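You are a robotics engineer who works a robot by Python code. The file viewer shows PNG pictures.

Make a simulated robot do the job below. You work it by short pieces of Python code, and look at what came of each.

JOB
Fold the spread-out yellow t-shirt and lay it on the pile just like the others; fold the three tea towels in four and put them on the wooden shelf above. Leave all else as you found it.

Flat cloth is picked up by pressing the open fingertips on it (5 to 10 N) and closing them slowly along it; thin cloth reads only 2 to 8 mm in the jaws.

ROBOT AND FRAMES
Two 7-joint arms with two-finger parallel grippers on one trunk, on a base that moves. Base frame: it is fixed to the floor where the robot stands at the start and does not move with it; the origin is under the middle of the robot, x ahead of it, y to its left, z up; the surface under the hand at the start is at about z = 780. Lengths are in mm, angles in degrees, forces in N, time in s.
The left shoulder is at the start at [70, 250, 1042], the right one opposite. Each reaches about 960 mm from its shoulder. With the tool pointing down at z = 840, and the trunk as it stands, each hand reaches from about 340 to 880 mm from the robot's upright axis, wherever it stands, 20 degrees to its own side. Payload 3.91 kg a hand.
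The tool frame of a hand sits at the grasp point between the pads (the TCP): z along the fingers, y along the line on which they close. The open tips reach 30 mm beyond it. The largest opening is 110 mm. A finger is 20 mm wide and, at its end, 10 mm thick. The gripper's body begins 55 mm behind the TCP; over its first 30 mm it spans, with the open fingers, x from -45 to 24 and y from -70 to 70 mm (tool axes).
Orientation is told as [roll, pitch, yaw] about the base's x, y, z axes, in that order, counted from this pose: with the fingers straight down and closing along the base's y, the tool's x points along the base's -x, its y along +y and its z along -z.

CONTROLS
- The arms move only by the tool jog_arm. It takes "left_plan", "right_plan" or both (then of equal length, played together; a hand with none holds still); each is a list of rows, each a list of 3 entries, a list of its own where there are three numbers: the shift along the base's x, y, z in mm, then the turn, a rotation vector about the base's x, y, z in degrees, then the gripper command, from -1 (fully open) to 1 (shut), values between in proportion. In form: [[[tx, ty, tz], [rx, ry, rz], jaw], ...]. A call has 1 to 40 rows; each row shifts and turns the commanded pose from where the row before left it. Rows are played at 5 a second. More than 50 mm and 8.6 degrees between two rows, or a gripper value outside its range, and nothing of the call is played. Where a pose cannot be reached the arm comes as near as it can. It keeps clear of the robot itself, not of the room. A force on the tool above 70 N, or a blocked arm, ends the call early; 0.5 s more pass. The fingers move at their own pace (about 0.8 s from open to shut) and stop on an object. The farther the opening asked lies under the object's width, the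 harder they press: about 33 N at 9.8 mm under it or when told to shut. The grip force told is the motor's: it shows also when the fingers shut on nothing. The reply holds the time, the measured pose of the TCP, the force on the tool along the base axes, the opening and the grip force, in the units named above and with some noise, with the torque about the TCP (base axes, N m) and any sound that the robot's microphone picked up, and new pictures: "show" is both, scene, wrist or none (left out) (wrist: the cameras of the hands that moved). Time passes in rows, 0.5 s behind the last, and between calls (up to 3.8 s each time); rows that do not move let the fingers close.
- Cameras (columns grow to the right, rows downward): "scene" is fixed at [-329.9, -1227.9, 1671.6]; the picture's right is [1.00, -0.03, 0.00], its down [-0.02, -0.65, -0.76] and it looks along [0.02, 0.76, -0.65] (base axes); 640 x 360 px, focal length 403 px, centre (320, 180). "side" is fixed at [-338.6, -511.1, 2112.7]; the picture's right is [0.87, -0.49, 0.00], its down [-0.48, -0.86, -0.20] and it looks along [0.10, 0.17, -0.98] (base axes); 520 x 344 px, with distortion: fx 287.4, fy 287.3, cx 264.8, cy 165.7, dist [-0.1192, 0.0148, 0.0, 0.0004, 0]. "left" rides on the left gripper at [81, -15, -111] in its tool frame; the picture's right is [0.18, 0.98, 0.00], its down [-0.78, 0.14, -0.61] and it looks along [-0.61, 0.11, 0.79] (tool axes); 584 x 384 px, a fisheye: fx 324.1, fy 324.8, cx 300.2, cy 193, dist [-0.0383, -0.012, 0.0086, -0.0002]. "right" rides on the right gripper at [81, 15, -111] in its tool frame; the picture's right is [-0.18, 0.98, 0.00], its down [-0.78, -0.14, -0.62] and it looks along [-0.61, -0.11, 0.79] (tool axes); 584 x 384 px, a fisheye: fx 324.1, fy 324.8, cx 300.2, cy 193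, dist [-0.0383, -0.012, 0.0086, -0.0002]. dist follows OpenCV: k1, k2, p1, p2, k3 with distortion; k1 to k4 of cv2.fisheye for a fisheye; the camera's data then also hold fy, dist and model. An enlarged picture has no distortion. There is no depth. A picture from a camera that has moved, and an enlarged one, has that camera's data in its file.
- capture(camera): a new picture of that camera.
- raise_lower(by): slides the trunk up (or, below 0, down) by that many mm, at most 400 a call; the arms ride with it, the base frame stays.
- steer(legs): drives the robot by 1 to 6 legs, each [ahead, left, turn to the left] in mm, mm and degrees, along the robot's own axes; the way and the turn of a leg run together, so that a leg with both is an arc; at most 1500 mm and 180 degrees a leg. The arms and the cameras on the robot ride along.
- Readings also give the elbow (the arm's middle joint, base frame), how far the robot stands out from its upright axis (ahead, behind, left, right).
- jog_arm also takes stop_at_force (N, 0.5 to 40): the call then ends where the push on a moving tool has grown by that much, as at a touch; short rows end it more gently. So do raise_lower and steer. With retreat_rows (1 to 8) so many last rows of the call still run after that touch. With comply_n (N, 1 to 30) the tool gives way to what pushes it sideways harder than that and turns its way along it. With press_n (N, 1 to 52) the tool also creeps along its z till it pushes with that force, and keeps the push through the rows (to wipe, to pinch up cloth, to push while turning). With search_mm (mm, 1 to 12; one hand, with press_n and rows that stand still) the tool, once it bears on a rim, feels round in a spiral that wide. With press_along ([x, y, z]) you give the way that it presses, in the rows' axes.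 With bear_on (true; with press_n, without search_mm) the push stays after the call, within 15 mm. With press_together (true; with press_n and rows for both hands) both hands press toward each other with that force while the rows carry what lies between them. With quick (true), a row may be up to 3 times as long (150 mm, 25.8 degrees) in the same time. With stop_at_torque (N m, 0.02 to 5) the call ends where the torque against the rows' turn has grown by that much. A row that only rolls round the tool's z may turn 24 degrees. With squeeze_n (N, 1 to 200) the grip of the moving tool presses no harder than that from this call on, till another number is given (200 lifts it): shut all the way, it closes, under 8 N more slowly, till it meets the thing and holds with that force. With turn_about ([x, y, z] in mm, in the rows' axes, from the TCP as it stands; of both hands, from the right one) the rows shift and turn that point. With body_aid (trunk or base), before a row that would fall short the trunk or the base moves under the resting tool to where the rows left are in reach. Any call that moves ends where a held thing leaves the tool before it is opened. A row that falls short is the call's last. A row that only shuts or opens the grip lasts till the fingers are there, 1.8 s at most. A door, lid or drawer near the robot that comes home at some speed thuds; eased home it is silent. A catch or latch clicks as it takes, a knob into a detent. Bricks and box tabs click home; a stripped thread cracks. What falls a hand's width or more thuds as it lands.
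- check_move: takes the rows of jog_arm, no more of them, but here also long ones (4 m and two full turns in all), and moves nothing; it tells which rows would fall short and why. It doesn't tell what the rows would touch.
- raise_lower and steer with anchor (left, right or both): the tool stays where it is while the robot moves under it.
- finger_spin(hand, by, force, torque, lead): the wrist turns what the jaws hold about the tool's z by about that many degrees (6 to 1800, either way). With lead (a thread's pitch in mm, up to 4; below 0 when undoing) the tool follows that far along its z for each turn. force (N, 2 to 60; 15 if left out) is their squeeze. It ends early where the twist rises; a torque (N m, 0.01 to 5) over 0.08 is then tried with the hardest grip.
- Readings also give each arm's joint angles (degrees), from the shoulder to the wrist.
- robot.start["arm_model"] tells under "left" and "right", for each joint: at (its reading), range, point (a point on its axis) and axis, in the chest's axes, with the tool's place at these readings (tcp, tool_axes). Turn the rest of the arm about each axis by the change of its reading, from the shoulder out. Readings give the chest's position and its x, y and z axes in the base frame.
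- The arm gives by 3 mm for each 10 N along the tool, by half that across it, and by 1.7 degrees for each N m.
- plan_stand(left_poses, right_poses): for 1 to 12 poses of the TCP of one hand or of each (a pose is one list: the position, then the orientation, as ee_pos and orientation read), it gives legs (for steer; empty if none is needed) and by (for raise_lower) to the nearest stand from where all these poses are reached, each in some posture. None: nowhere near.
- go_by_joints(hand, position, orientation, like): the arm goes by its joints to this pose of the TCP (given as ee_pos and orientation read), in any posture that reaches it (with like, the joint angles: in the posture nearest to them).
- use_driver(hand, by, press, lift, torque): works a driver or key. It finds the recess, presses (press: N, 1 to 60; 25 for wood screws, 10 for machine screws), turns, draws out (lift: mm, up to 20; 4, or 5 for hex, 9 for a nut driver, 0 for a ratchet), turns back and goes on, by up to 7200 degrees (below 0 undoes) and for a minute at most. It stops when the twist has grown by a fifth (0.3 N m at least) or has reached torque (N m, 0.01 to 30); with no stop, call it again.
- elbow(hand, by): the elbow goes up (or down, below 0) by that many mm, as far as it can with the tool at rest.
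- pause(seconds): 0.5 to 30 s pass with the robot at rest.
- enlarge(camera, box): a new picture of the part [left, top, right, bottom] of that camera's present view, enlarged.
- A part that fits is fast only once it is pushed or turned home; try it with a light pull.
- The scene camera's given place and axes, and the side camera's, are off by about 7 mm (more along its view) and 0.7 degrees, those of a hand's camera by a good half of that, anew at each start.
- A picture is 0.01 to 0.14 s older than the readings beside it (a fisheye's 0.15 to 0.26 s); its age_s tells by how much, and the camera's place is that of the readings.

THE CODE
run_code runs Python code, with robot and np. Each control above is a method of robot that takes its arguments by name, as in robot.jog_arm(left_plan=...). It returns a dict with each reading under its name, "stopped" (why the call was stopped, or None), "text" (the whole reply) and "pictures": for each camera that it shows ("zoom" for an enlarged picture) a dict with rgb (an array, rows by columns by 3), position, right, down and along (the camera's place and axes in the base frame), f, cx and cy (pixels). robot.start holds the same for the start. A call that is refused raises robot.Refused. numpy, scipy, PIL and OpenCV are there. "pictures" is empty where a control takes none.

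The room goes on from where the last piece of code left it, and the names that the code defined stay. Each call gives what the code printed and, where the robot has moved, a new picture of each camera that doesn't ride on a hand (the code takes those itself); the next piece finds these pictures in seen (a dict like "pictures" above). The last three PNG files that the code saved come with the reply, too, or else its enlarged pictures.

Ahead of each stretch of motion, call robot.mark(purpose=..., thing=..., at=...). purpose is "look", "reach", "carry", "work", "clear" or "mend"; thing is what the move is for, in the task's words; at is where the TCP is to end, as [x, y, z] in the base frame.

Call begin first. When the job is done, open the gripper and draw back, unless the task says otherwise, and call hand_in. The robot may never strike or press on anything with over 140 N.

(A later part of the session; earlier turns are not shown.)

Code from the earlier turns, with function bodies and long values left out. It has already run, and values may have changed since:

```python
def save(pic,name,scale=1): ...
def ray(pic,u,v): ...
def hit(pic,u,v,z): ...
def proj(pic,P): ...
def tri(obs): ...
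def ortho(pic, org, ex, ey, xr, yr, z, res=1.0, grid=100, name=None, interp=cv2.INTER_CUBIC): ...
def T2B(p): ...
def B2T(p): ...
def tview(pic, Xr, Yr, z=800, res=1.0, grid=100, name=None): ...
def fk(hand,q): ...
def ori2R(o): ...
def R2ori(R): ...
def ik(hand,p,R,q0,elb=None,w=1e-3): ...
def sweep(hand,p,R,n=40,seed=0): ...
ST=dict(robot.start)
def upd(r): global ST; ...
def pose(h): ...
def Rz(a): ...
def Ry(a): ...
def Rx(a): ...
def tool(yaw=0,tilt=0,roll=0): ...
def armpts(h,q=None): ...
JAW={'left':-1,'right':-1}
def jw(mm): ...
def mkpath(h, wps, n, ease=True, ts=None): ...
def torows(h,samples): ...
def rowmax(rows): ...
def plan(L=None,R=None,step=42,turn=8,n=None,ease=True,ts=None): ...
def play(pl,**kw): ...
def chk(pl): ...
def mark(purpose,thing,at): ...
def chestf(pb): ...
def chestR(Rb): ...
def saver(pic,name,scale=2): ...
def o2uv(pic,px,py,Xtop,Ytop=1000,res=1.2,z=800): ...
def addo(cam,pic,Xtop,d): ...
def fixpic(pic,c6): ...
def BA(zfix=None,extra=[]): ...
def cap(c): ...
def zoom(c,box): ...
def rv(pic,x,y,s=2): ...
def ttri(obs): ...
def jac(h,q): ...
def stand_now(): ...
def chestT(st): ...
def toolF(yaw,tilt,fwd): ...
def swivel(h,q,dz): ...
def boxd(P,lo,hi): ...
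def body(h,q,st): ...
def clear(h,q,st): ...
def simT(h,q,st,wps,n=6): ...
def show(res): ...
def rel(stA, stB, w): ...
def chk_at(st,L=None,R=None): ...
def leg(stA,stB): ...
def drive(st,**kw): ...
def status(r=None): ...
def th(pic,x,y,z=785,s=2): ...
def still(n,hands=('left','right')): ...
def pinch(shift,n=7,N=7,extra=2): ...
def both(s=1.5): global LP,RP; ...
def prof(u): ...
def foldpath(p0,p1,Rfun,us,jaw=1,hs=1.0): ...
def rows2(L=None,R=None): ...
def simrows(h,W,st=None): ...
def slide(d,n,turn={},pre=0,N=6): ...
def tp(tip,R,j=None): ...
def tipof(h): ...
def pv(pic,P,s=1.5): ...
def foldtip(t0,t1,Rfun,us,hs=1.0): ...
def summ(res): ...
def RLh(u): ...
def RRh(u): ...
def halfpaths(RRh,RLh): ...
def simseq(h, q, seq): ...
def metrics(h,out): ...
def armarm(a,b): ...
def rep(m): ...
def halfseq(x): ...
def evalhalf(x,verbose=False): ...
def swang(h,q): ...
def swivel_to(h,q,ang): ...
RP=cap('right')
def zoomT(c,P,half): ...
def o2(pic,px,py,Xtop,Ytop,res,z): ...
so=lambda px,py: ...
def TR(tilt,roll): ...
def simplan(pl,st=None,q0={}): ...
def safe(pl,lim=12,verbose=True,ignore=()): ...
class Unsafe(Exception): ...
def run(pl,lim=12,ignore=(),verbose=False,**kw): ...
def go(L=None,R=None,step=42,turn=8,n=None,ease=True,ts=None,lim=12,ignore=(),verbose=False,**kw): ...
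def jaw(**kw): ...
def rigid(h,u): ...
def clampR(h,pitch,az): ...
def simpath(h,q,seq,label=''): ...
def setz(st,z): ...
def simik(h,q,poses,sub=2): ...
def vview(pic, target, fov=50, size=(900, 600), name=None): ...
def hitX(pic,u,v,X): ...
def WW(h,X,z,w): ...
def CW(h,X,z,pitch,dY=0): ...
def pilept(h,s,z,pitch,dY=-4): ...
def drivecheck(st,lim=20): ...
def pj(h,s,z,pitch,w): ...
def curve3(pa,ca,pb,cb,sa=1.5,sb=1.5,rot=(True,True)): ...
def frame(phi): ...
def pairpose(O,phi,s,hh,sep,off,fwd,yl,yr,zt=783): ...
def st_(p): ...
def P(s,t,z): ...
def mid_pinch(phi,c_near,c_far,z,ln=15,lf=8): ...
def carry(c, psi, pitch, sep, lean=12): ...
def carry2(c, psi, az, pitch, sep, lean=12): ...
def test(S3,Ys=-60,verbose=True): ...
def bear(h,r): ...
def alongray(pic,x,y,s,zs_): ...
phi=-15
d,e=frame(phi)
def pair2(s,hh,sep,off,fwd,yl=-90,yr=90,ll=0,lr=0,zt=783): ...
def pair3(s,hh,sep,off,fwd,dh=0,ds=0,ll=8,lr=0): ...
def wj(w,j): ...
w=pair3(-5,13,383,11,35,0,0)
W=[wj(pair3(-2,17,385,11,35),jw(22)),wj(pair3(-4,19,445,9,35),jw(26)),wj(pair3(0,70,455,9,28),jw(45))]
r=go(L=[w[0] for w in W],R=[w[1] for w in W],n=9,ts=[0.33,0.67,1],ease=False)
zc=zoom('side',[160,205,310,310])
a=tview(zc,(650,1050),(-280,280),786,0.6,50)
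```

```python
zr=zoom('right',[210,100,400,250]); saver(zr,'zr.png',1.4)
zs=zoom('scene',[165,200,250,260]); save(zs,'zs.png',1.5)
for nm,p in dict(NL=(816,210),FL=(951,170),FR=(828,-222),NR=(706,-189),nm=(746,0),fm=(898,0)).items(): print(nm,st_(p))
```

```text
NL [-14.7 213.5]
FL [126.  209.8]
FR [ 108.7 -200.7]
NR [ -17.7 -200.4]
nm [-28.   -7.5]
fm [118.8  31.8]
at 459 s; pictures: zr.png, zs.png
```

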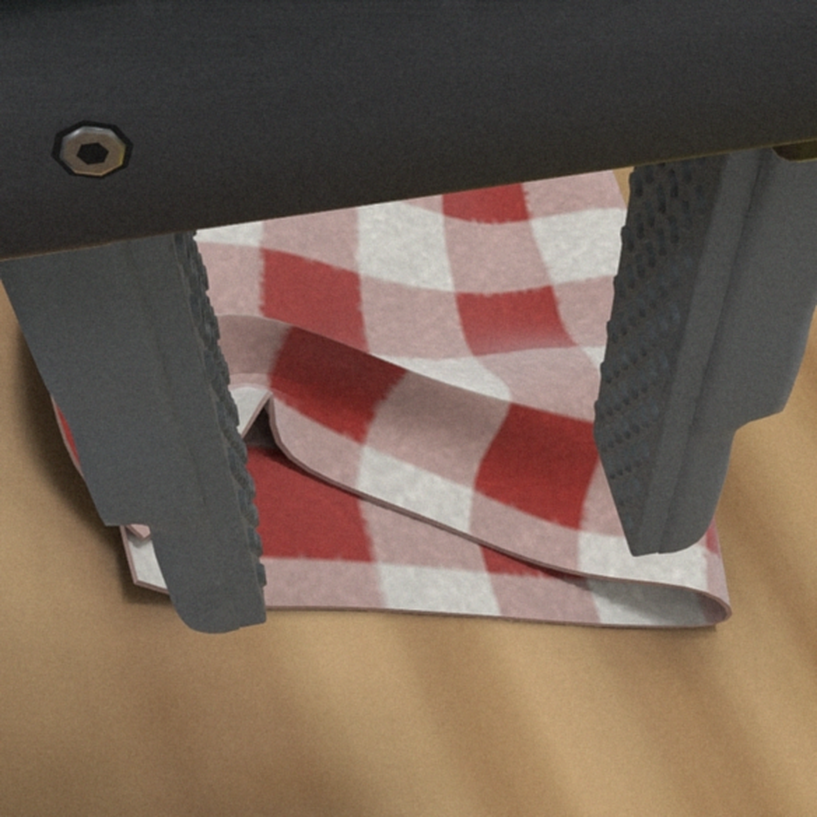

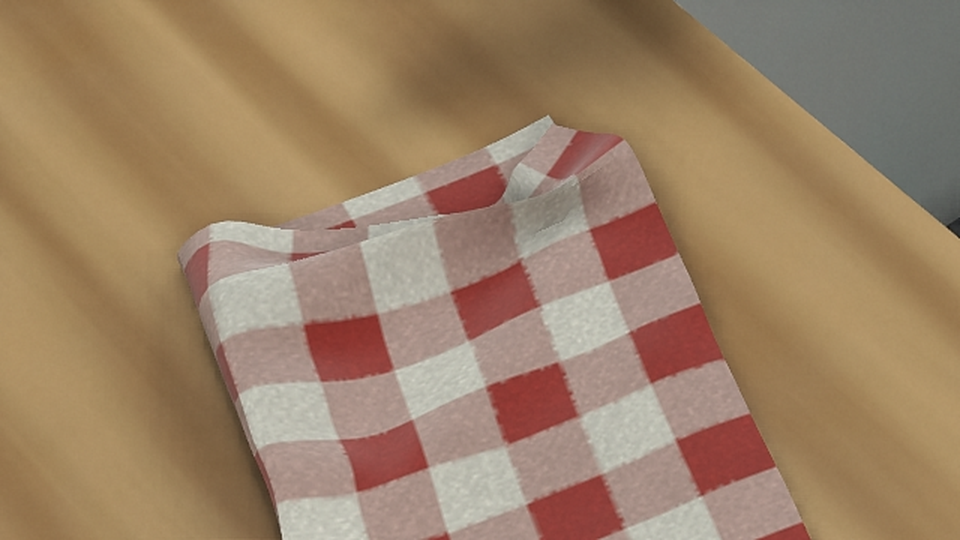

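```python
now=stand_now(); cn,cf=P(-8,6.5,0),P(92,6.5,0); cm=(cn+cf)/2; sep=100
def test(S3,Ys):
    hov=mid_pinch(phi,cn,cf,825,10,5); pin=mid_pinch(phi,cn,cf,785,9,4)
    W=[hov,pin,carry2([cm[0],cm[1],915],phi+90,0,3,sep,9),carry2([cm[0]+5,cm[1],985],phi+82,0,12,sep,10),carry2([cm[0]+60,cm[1]+25,1070],25,0,30,sep,12),carry([955,Ys-45,1200],8,46,sep),carry([1000,Ys,1335],0,58,sep),carry([1100,Ys,1370],0,60,sep),carry([1312,Ys,1355],0,58,sep),carry([1240,Ys,1260],0,55,sep),carry([1120,Ys,1160],0,46,sep)]
    M=[];M2=[]
    for i,h in enumerate(('left','right')):
        p,R=pose(h); mid=tp(P(-5,90,855),Rz(phi)@tool(-30,10)) if i==0 else tp(P(75,-85,858),Rz(phi)@tool(145,5))
        M.append(simpath(h,np.array(ST[h+'_joint angles']),[(now,p,R),(S3,p,R),(S3,*mid[:2]),(S3,*hov[i][:2])],'pre'))
        M2.append(simpath(h,M[-1]['q'],[(S3,*w[i][:2]) for w in W],'M'))
    print(S3,'armarm',int(armarm(*M)),[int((np.linalg.norm(A[:,None]-B[None],axis=2)-r[:,None]-s[None]).min()) for (A,r),(B,s) in zip(M2[0]['keys'],M2[1]['keys'])])
for S3 in [(370,165,-8,1472),(375,140,-2,1472)]: test(S3,140)
```

```text
pre left {'err': np.float64(0.2), 'cl': {'chest': 43}, 'jm': [87, 24, 50, 42, 127, 36, 112]} [21, 1, -69, 76, 11, -79, 60] sw 27
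M left {'err': np.float64(0.3), 'cl': {'shelf': 42, 'chest': 35}, 'jm': [86, 22, 65, 17, 125, 19, 111]} [62, 35, -76, 97, 27, -62, -17] sw 75
pre right {'err': np.float64(0.2), 'cl': {}, 'jm': [67, 45, 64, 36, 109, 44, 53]} [43, 22, -83, 73, 55, -70, -119] sw 72
M right {'err': np.float64(0.3), 'cl': {'shelf': 43}, 'jm': [93, 19, 63, 25, 105, 31, 51]} [51, 13, -57, 84, 24, -63, -46] sw 49
(370, 165, -8, 1472) armarm 28 [24, 33, 37, 45, 45, 45, 45, 45, 45, 45]
pre left {'err': np.float64(0.3), 'cl': {'chest': 38}, 'jm': [86, 23, 49, 44, 126, 37, 116]} [20, 0, -71, 76, 11, -78, 56] sw 26
M left {'err': np.float64(0.3), 'cl': {'shelf': 43, 'chest': 30}, 'jm': [86, 21, 64, 19, 121, 20, 114]} [64, 30, -78, 94, 29, -60, -21] sw 75
pre right {'err': np.float64(0.2), 'cl': {}, 'jm': [61, 50, 66, 32, 111, 45, 59]} [40, 27, -81, 78, 53, -70, -113] sw 72
M right {'err': np.float64(0.2), 'cl': {'shelf': 43}, 'jm': [97, 28, 66, 21, 106, 26, 57]} [48, 18, -55, 90, 21, -67, -41] sw 49
(375, 140, -2, 1472) armarm 28 [24, 33, 37, 45, 45, 45, 45, 45, 45, 45]
at 459 s; pictures: none, as the robot has not moved
```

```python
S3=(370,160,-6,1472)
def midp(z,ln=9,lf=4,rl=0,rr=1.6): return tp([*cn[:2],z],Rz(phi)@Rx(rl)@tool(0,ln)), tp([*cf[:2],z+4],Rz(phi)@Rx(rr)@tool(180,lf))
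hov=midp(818,10,5)
mark('reach','red checked tea towel',hov[0][0])
r=drive(S3,anchor='both'); status(r)
r=go(L=[tp(P(-5,90,852),Rz(phi)@tool(-28,10),jw(52)),(hov[0][0],hov[0][1],jw(52))],R=[tp(P(75,-85,856),Rz(phi)@tool(148,5),jw(52)),(hov[1][0],hov[1][1],jw(52))],verbose=True); status(r)
both()
```

```text
stopped: None
t 463.4 stand [367.2, 159.3, -5.8, 1471.9]
left p [822.3 236.4 879.7] z [0.41, -0.25, -0.88] y [0.85, -0.23, 0.47] w 44.5 gf 0.1 F [ 0.4 -0.3 -0.5] elb [681, 612, 1210] q [37, 38, -94, 101, 10, -50, -10]
right p [ 702.6 -207.3  879.7] z [0.45, -0.12, -0.89] y [-0.85, 0.23, -0.46] w 45.3 gf 0.0 F [ 0.5  0.1 -0.1] elb [385, -413, 1228] q [-2, 55, -54, 110, 0, -54, -12]
left {'err': np.float64(0.3), 'cl': {'chest': 38}, 'jm': [87, 22, 54, 43, 140, 37, 114]} qend [21, -1, -70, 74, 11, -77, 58]
right {'err': np.float64(0.3), 'cl': {}, 'jm': [66, 48, 66, 35, 109, 45, 53]} qend [42, 25, -81, 74, 55, -68, -119]
arm-arm 29
stopped: None
t 466.8 stand [367.1, 159.3, -5.8, 1471.9]
left p [763.8   9.7 847.4] z [0.17, -0.05, -0.98] y [0.26, 0.97, -0.0] w 50.6 gf 0.0 F [ 0.1 -0.4 -0.2] elb [609, 364, 1101] q [21, 0, -70, 75, 11, -77, 58]
right p [868.2 -18.9 851.8] z [-0.08, 0.05, -1.0] y [-0.26, -0.97, -0.03] w 51.3 gf 0.0 F [ 0.2 -0.5 -0.3] elb [645, -270, 1195] q [41, 25, -81, 74, 55, -69, -119]
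at 467 s; pictures: scene, side, l.png, r.png
```

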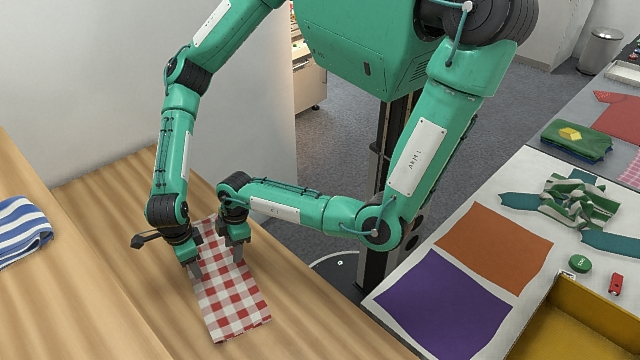

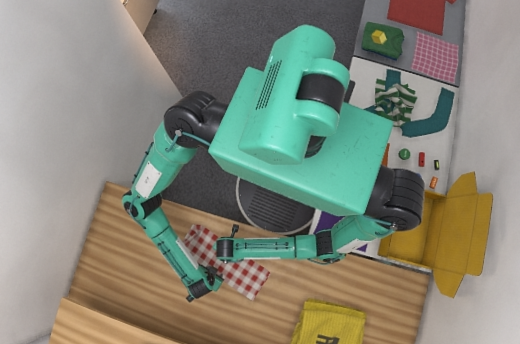

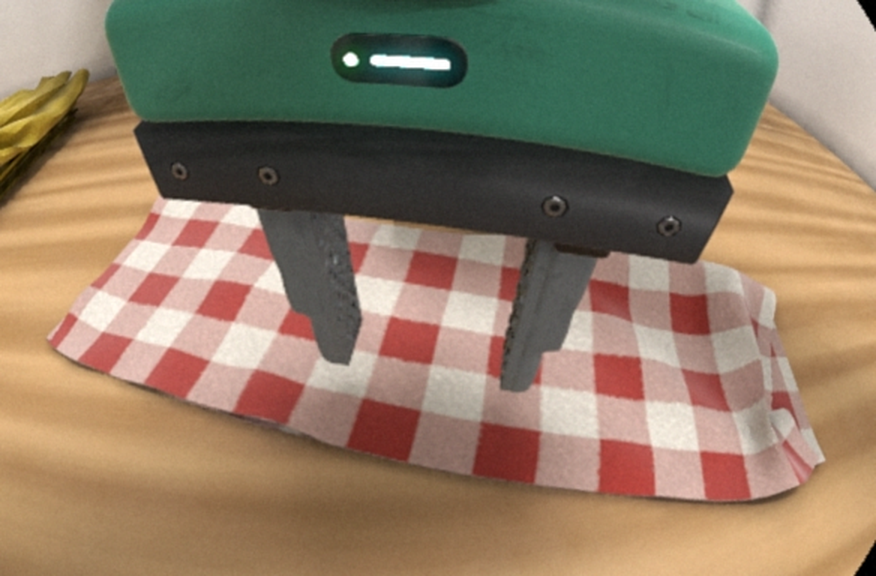

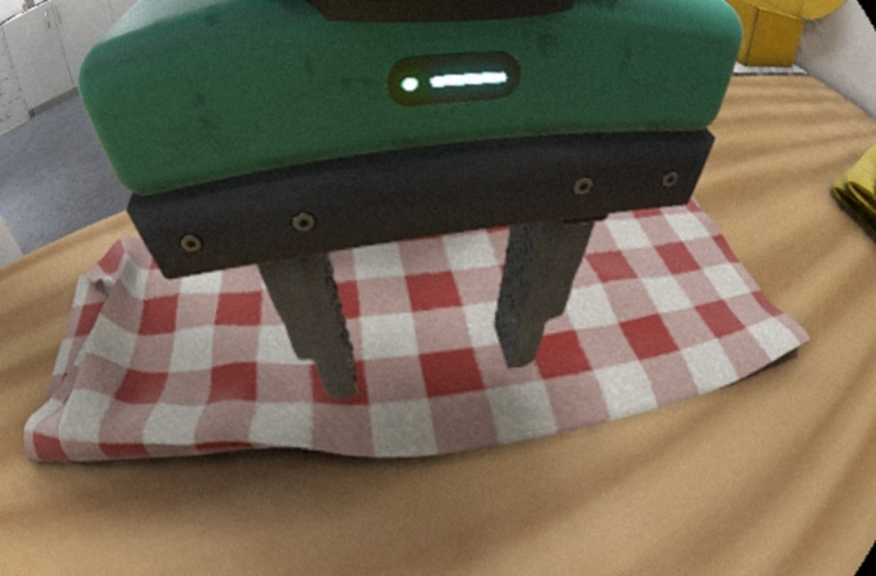

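```python
print('L',[st_(th(LP,x,y,786,1.5)) for x,y in[(409,462),(421,409),(347,446)]])
print('R',[st_(th(RP,x,y,z,1.5)) for x,y,z in[(428,398,792),(420,356,790),(437,455,790),(412,310,789)]])
print(st_(tipof('left')),st_(tipof('right')))
```

```text
L [array([-34.4,   8.2]), array([-11. ,   8.2]), array([-32.8,  31.5])]
R [array([91.5,  7.9]), array([69.6,  8.4]), array([115.4,   7.1]), array([43.1,  9.1])]
[-8.1  6.4] [92.3  6.7]
at 467 s; pictures: none, as the robot has not moved
```

```python
cn,cf=P(-12,8.2,0),P(92,8.2,0); cm=(cn+cf)/2; sep=104
w=midp(789,8,4)
mark('reach','red checked tea towel',w[0][0])
go(L=[w[0]],R=[w[1]],n=3)
r=play(still(5),press_n=8,press_along=[0,0,-1]); print(tipof('left'),tipof('right'),st_(tipof('left')),st_(tipof('right'))); print(bear('left',r),bear('right',r))
both()
```

```text
[765.6  10.5 783.9] [866.2 -16.1 788.1] [-11.8   7.8] [92.2  8. ]
(5.6, 9.5, array([-0.4,  2.2,  8.8])) (14.4, 1.3, array([-1.4, -2. ,  7.9]))
at 469 s; pictures: scene, side, l.png, r.png
```

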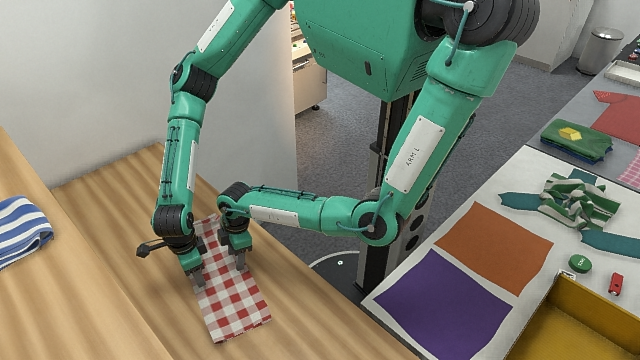

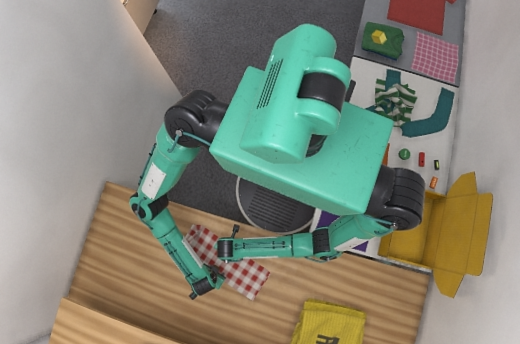

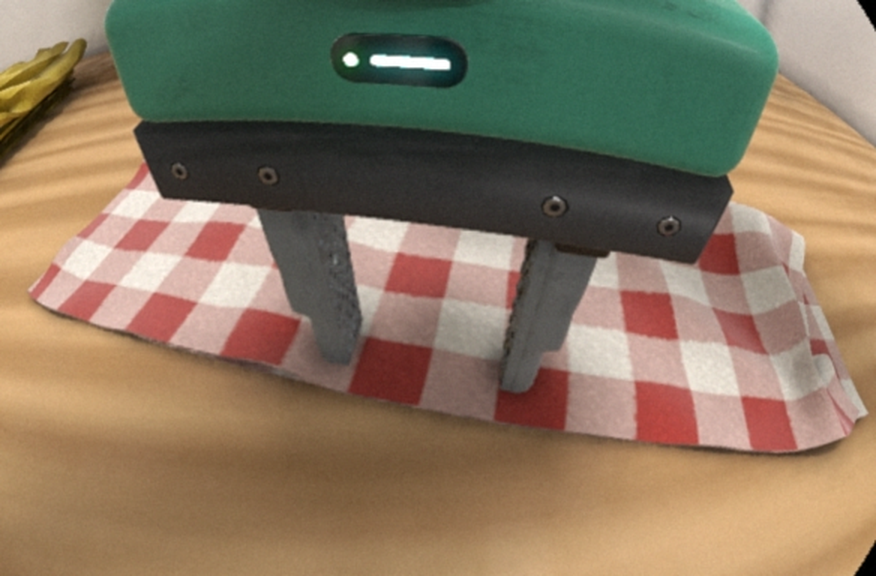

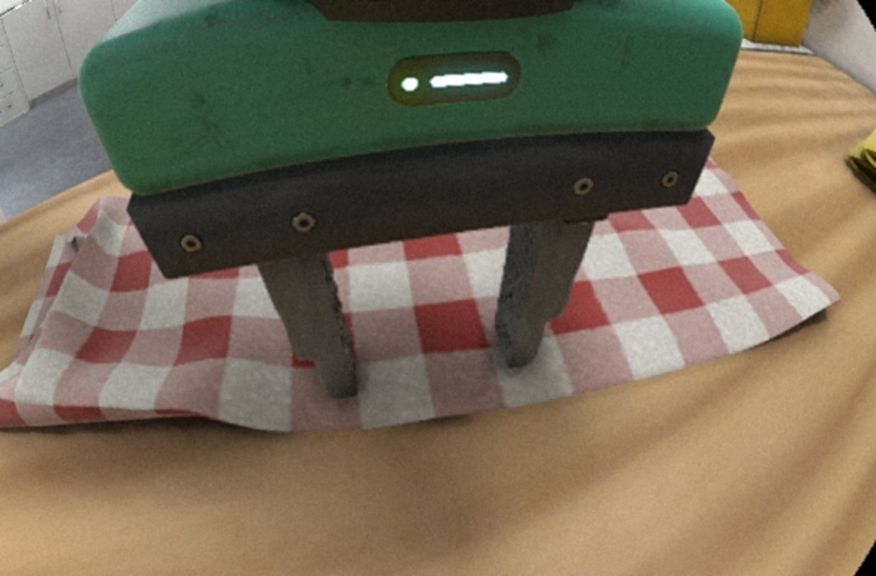

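```python
rv_=T2B(d*(-0.35)).tolist()
pl={'left_plan':[[[0,0,0],[0,0,0],JAW['left']]]+[[[0,0,0],[0,0,0],jw(x)] for x in(44,36,28)],'right_plan':[[[0,0,0],rv_,JAW['right']]]+[[[0,0,0],[0,0,0],jw(x)] for x in(44,36,28)]}
r=play(pl,press_n=8,press_along=[0,0,-1]); status(r); print(bear('left',r),bear('right',r))
both()
```

```text
stopped: None
t 470.9 stand [367.1, 159.3, -5.8, 1471.7]
left p [761.7  11.  813.6] z [0.13, -0.03, -0.99] y [0.26, 0.97, 0.0] w 26.5 gf 1.5 F [-0.2  0.5  8.3] elb [606, 351, 1101] q [20, -2, -69, 67, 12, -73, 56]
right p [868.1 -17.7 817.7] z [-0.06, 0.03, -1.0] y [-0.26, -0.97, -0.02] w 28.4 gf 0.8 F [ 0.2 -2.4  7.9] elb [643, -251, 1183] q [40, 22, -81, 68, 53, -65, -120]
(11.0, 8.2, array([-0.2,  0.5,  8.3])) (-1.1, 3.7, array([ 0.2, -2.4,  7.9]))
at 471 s; pictures: scene, side, l.png, r.png
```

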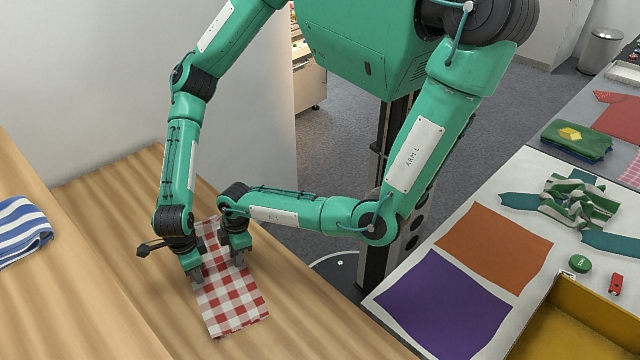

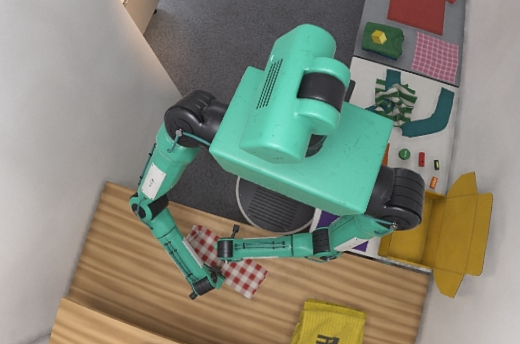

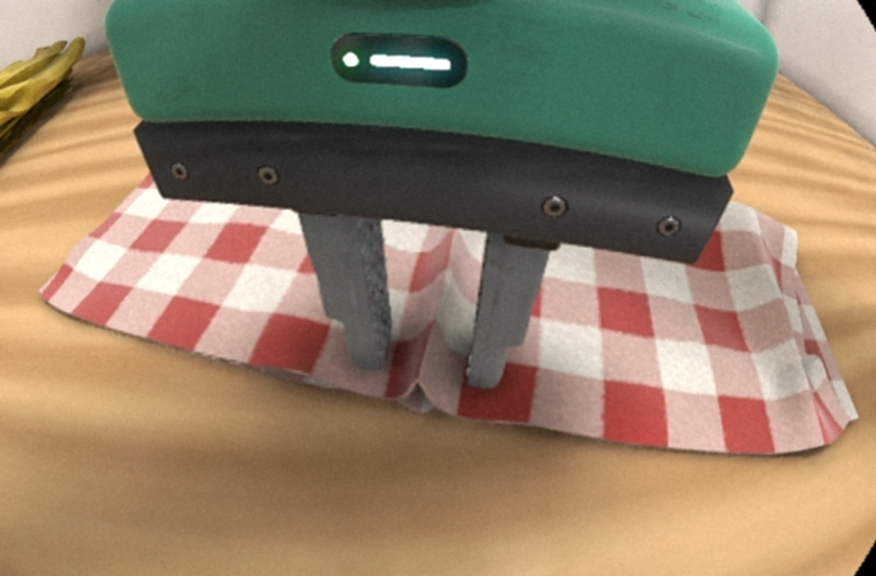

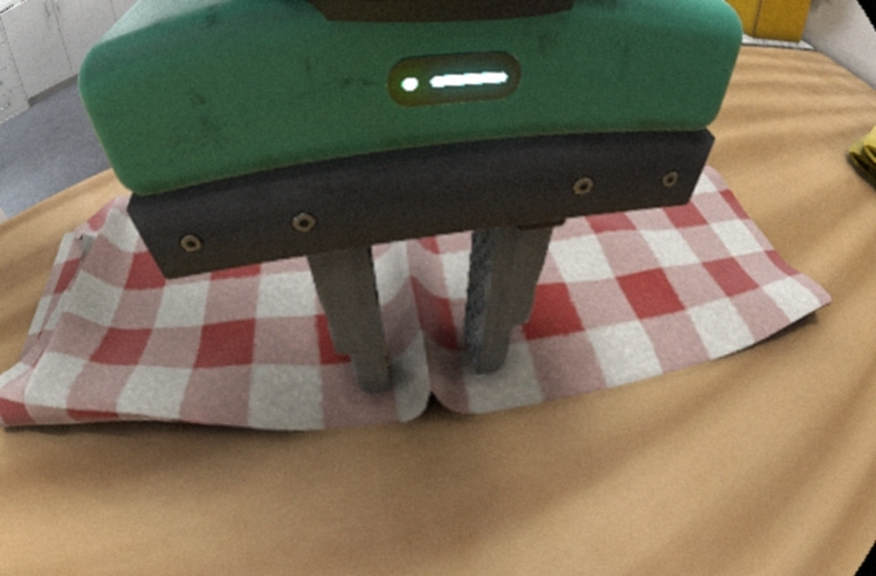

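```python
pl={h+'_plan':[[[0,0,0],[0,0,0],j] for j in(jw(21),jw(14),1.0)] for h in('left','right')}
r=play(pl,press_n=7,press_along=[0,0,-1]); status(r)
zl=zoom('left',[240,70,380,190]); saver(zl,'zl.png',1.0)
mark('work','red checked tea towel',[cm[0],cm[1],1000])
w=midp(845,10,6,0,1)
r=go(L=[w[0]],R=[w[1]],n=4); status(r)
both()
```

```text
stopped: None
t 477.1 stand [367.1, 159.3, -5.8, 1471.7]
left p [762.   10.7 813.6] z [0.13, -0.04, -0.99] y [0.26, 0.97, -0.0] w 4.4 gf 4.7 F [ 0.  -0.6  6.8] elb [605, 351, 1101] q [20, -2, -69, 67, 12, -73, 56]
right p [867.9 -17.4 817.7] z [-0.05, 0.04, -1.0] y [-0.26, -0.97, -0.02] w 3.9 gf 32.5 F [ 0.2 -0.6  6.7] elb [642, -253, 1183] q [40, 22, -81, 68, 52, -64, -120]
stopped: None
t 479.0 stand [367.1, 159.3, -5.8, 1471.8]
left p [760.9  13.4 870.2] z [0.17, -0.04, -0.98] y [0.26, 0.97, 0.01] w 2.4 gf 33.2 F [ 0.4 -0.8 -0.6] elb [605, 371, 1099] q [20, 0, -68, 79, 10, -82, 58]
right p [868.8 -17.2 875.9] z [-0.1, 0.04, -0.99] y [-0.26, -0.97, -0.01] w 3.9 gf 32.9 F [-0.6 -0.6 -0.4] elb [648, -276, 1202] q [43, 25, -80, 77, 56, -73, -118]
at 479 s; pictures: scene, side, zl.png, l.png, r.png
```

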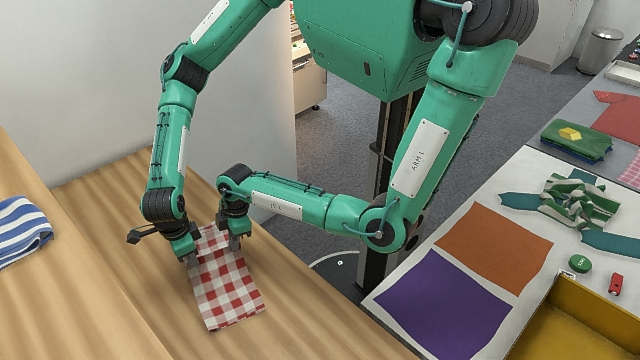

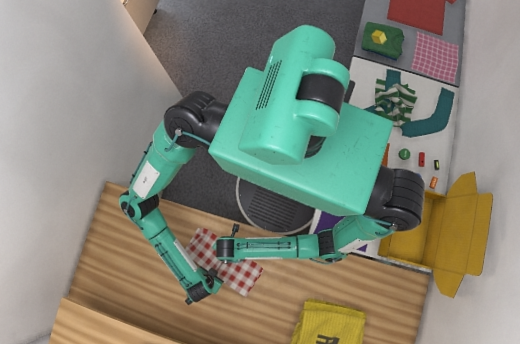

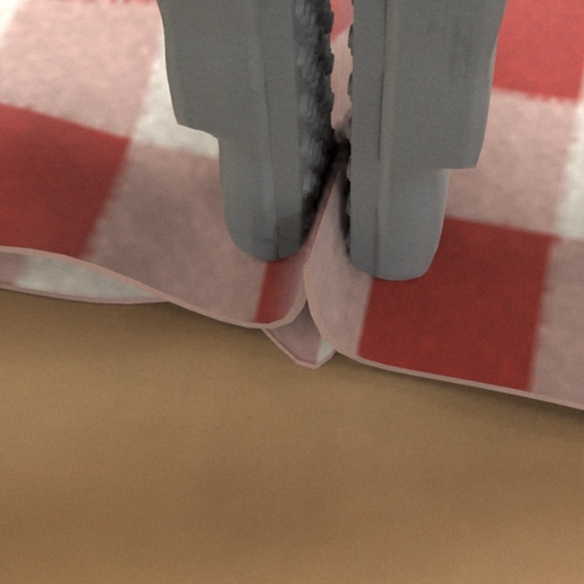

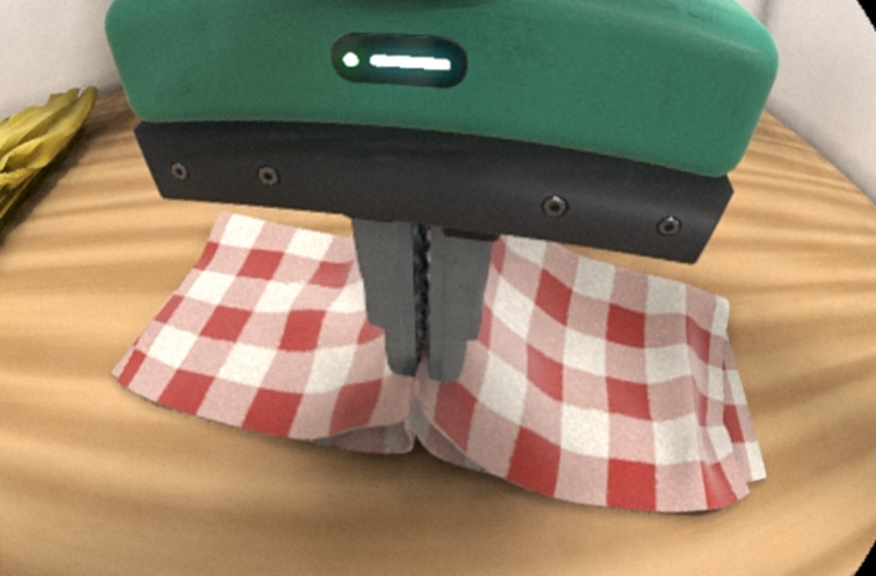

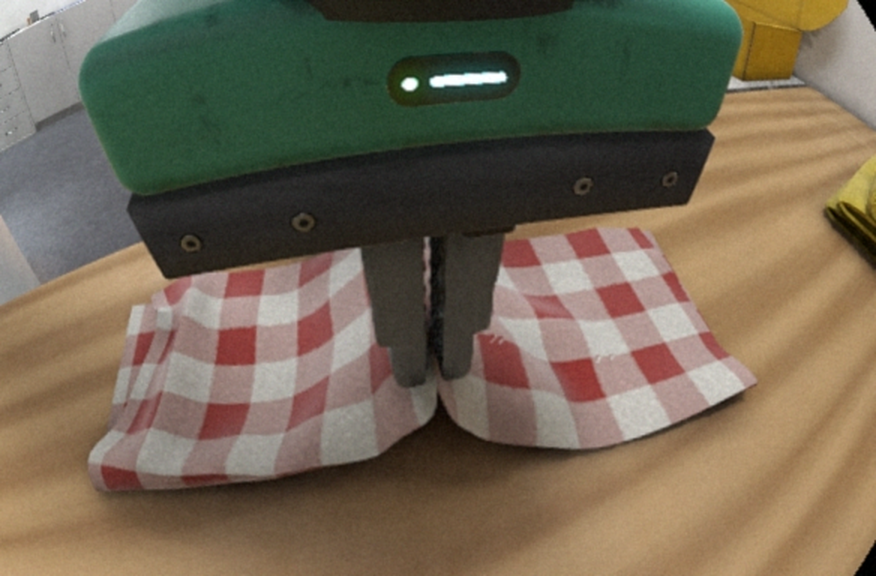

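```python
zl=zoom('left',[220,50,390,190]); saver(zl,'zl.png',1.5)
zs=zoom('scene',[175,215,275,335]); save(zs,'zs.png',1.5)
```

```text
at 479 s; pictures: zl.png, zs.png
```

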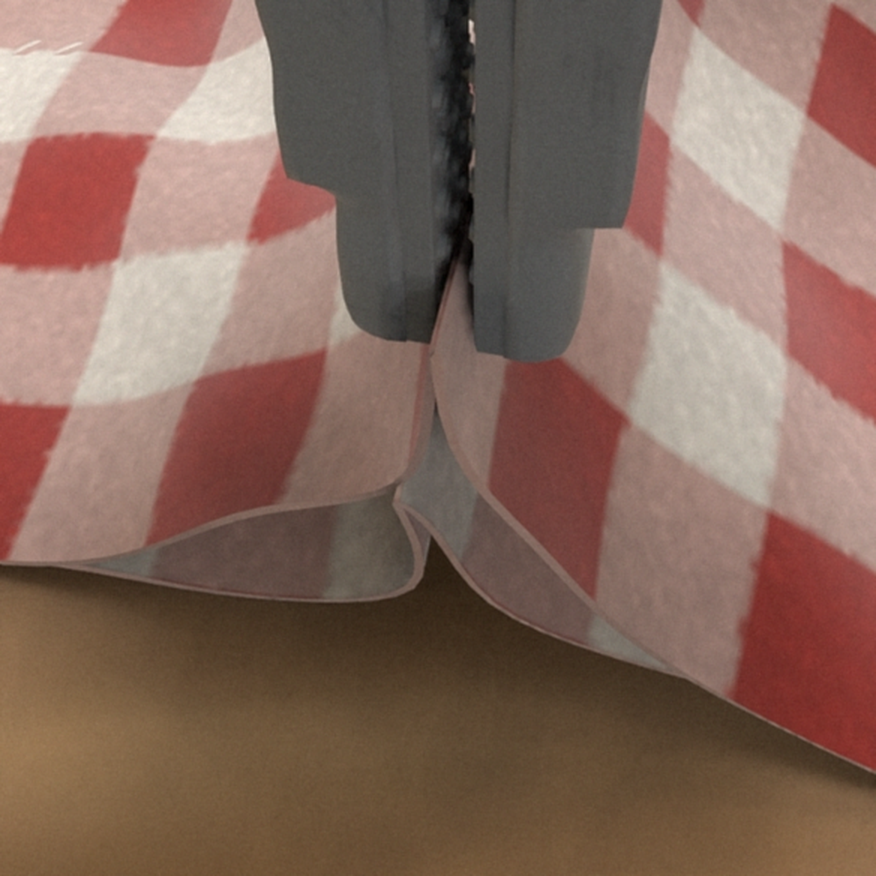

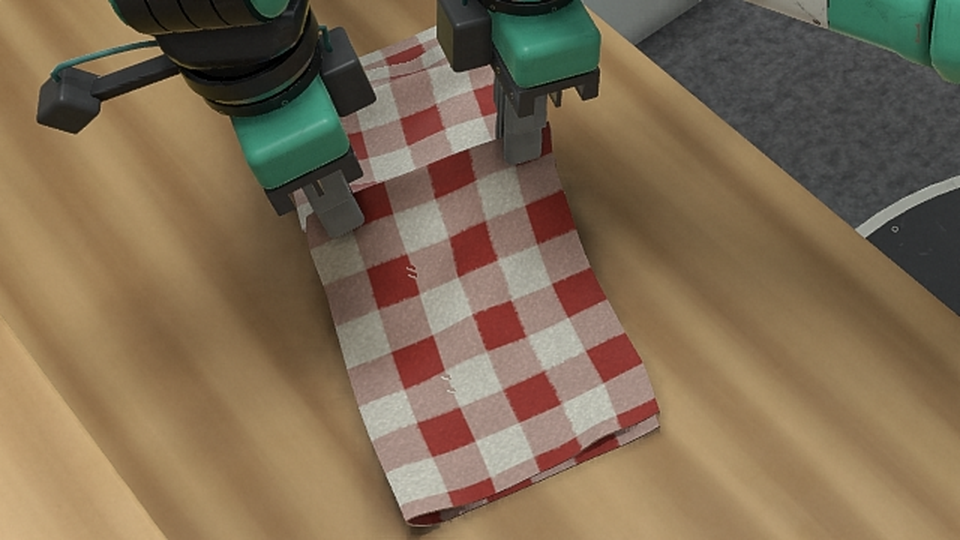

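```python
mark('mend','red checked tea towel',[cn[0],cn[1],816])
a=midp(812,9,5,0,1); b=midp(796,8,4,0,1.2)
r=go(L=[(a[0][0],a[0][1],1.0),tp(P(-11,8.2,792),b[0][1],jw(30))],R=[a[1],b[1]],n=6,ts=[0.5,1]); status(r)
both(); zl=zoom('left',[220,50,390,190]); saver(zl,'zl.png',1.3)
```

```text
stopped: None
t 480.8 stand [367.1, 159.3, -5.8, 1472.4]
left p [762.   12.5 821.4] z [0.14, -0.04, -0.99] y [0.26, 0.97, -0.0] w 29.7 gf 0.3 F [ 0.2 -0.6 -0.3] elb [604, 356, 1100] q [20, -2, -69, 70, 12, -74, 56]
right p [868.5 -16.9 830.8] z [-0.07, 0.04, -1.0] y [-0.26, -0.97, -0.02] w 3.9 gf 33.0 F [-0.5 -0.8  2.2] elb [643, -257, 1187] q [40, 23, -81, 70, 53, -67, -120]
at 481 s; pictures: scene, side, l.png, r.png, zl.png
```

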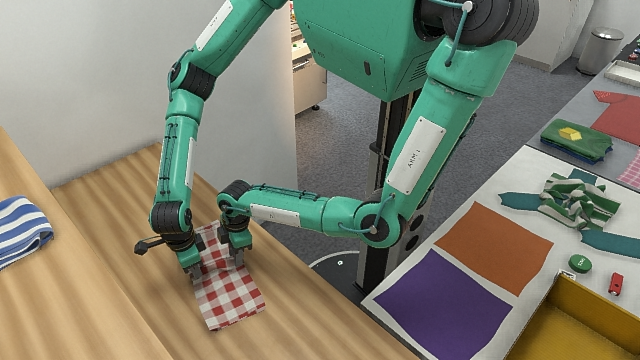

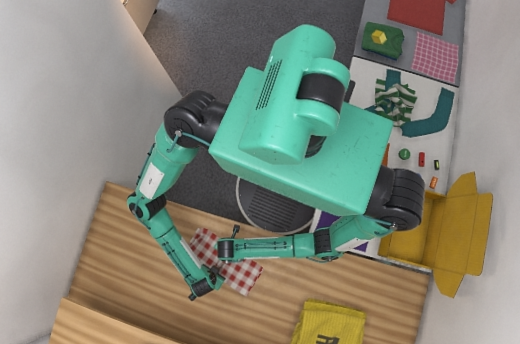

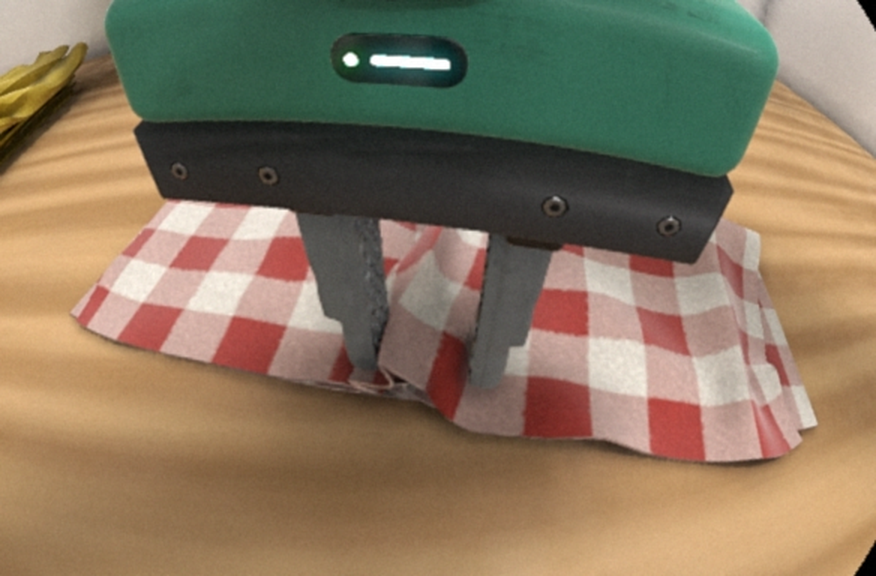

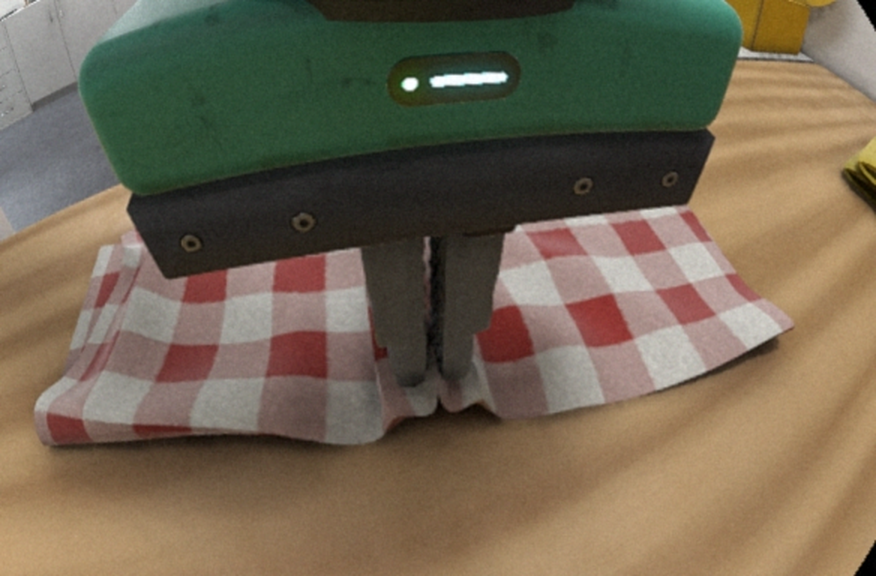

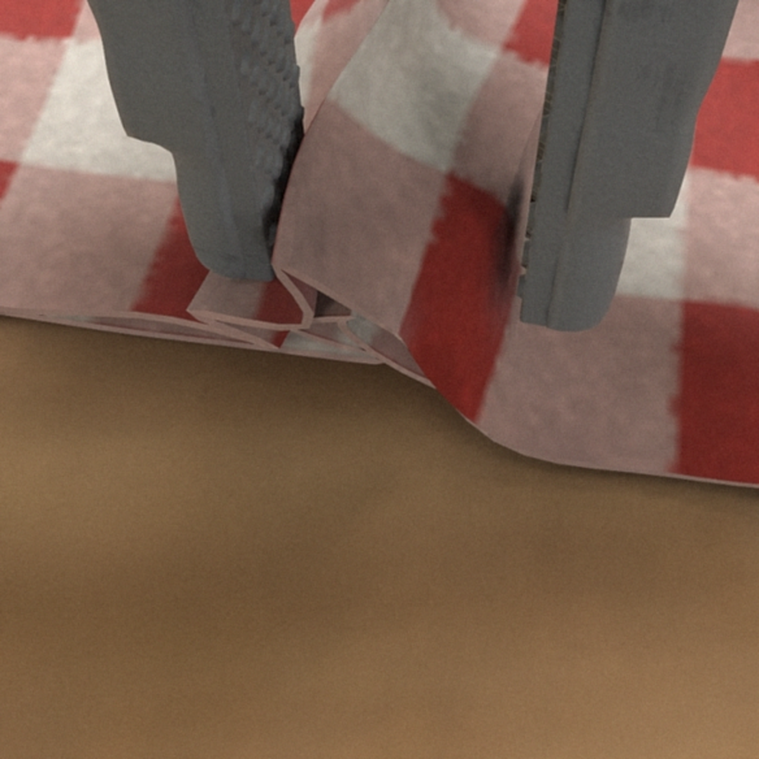

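```python
a=midp(826,9,5,0,1)
r=go(L=[tp(P(-11,8.2,812),a[0][1],jw(34)),tp(P(-12,8.2,840),a[0][1],jw(62))],R=[midp(812,9,5,0,1)[1],a[1]],n=5,ts=[0.5,1]); status(r)
both(); zl=zoom('left',[200,30,410,190]); saver(zl,'zl.png',1.4)
```

```text
stopped: None
t 482.3 stand [367.1, 159.3, -5.8, 1472.3]
left p [761.5  11.9 870.2] z [0.15, -0.04, -0.99] y [0.26, 0.97, -0.0] w 61.8 gf 0.1 F [ 0.2 -0.3 -0.4] elb [607, 368, 1100] q [20, 0, -68, 79, 11, -82, 57]
right p [868.  -17.5 859. ] z [-0.08, 0.04, -1.0] y [-0.26, -0.96, -0.02] w 3.9 gf 32.9 F [ 0.  -1.  -0.6] elb [644, -270, 1196] q [41, 25, -80, 75, 54, -70, -118]
at 482 s; pictures: scene, side, l.png, r.png, zl.png
```

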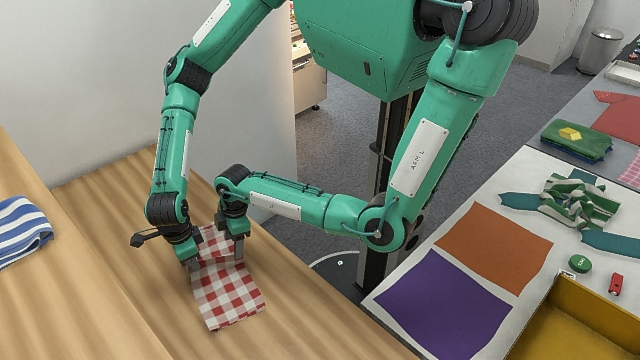

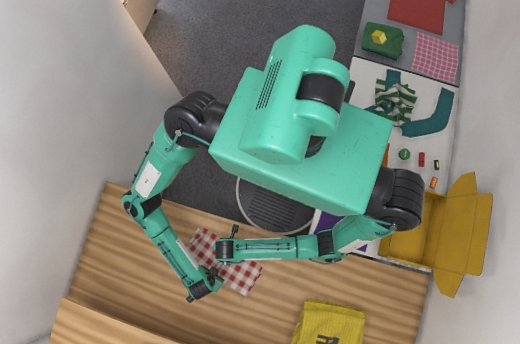

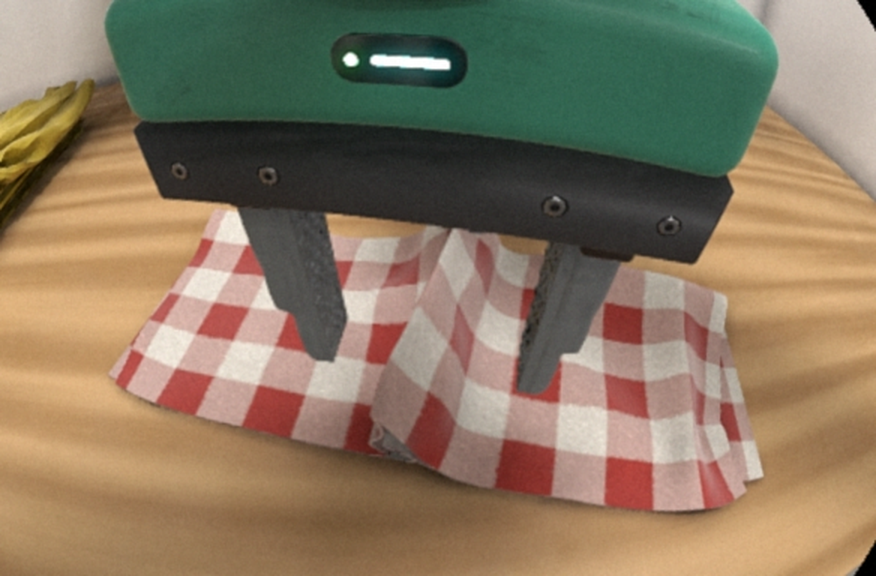

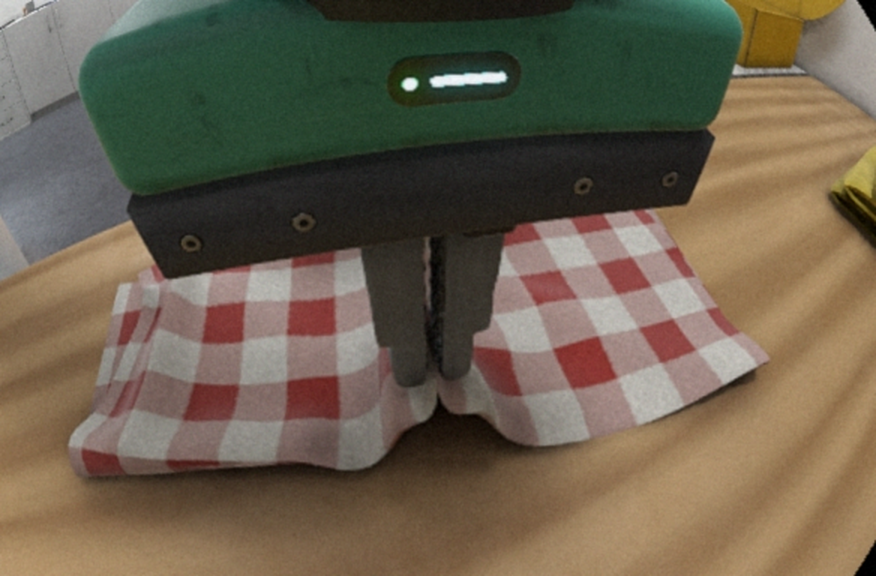

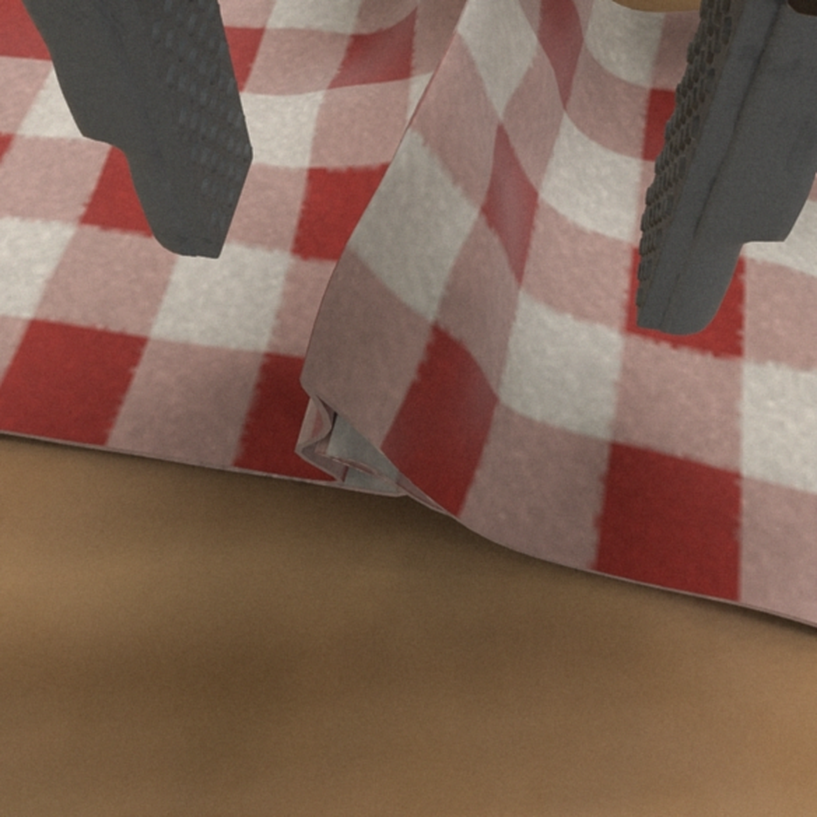

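```python
print([st_(th(zl,x,y,z,1.4)) for x,y,z in[(235,467,786),(340,483,786),(480,537,786),(595,570,786),(738,602,786),(302,387,815)]])
print(st_(tipof('left')),tipof('right'))
```

```text
[array([-27. ,  39.9]), array([-26.5,  21.1]), array([-31.4,  -4.3]), array([-33.3, -23.8]), array([-34.2, -47.1]), array([-26.1,  26.4])]
[-11.5   8. ] [865.6 -16.2 829.1]
at 482 s; pictures: none, as the robot has not moved
```

```python
Rn_=Rz(phi)@tool(0,8)
go(L=[tp(P(-11,9,800),Rn_,jw(56)),tp(P(-11,9,788),Rn_,jw(56))],n=4)
r=play(still(3,('left',)),press_n=6,press_along=[0,0,-1]); print(bear('left',r))
r=play({'left_plan':[[[0,0,0],[0,0,0],jw(x)] for x in(68,80,92,104,110)]},press_n=6,press_along=[0,0,-1]); status(r)
r=go(R=[midp(806,9,4,0,1.2)[1]],n=3)
both(); zl=zoom('left',[170,30,440,190]); saver(zl,'zl.png',1.4)
```

```text
(33.0, 17.5, array([0.8, 0.7, 6.6]))
stopped: None
t 486.7 stand [367.1, 159.3, -5.8, 1472.0]
left p [763.   11.1 813.4] z [0.14, -0.03, -0.99] y [0.25, 0.97, 0.0] w 109.8 gf 0.0 F [ 0.3 -1.1  5.8] elb [604, 351, 1100] q [20, -2, -69, 67, 11, -73, 56]
right p [867.7 -17.5 858.5] z [-0.08, 0.04, -1.0] y [-0.26, -0.96, -0.02] w 3.9 gf 33.0 F [-0.6 -0.9 -0.7] elb [645, -269, 1195] q [41, 25, -80, 75, 54, -70, -118]
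at 488 s; pictures: scene, side, l.png, r.png, zl.png
```

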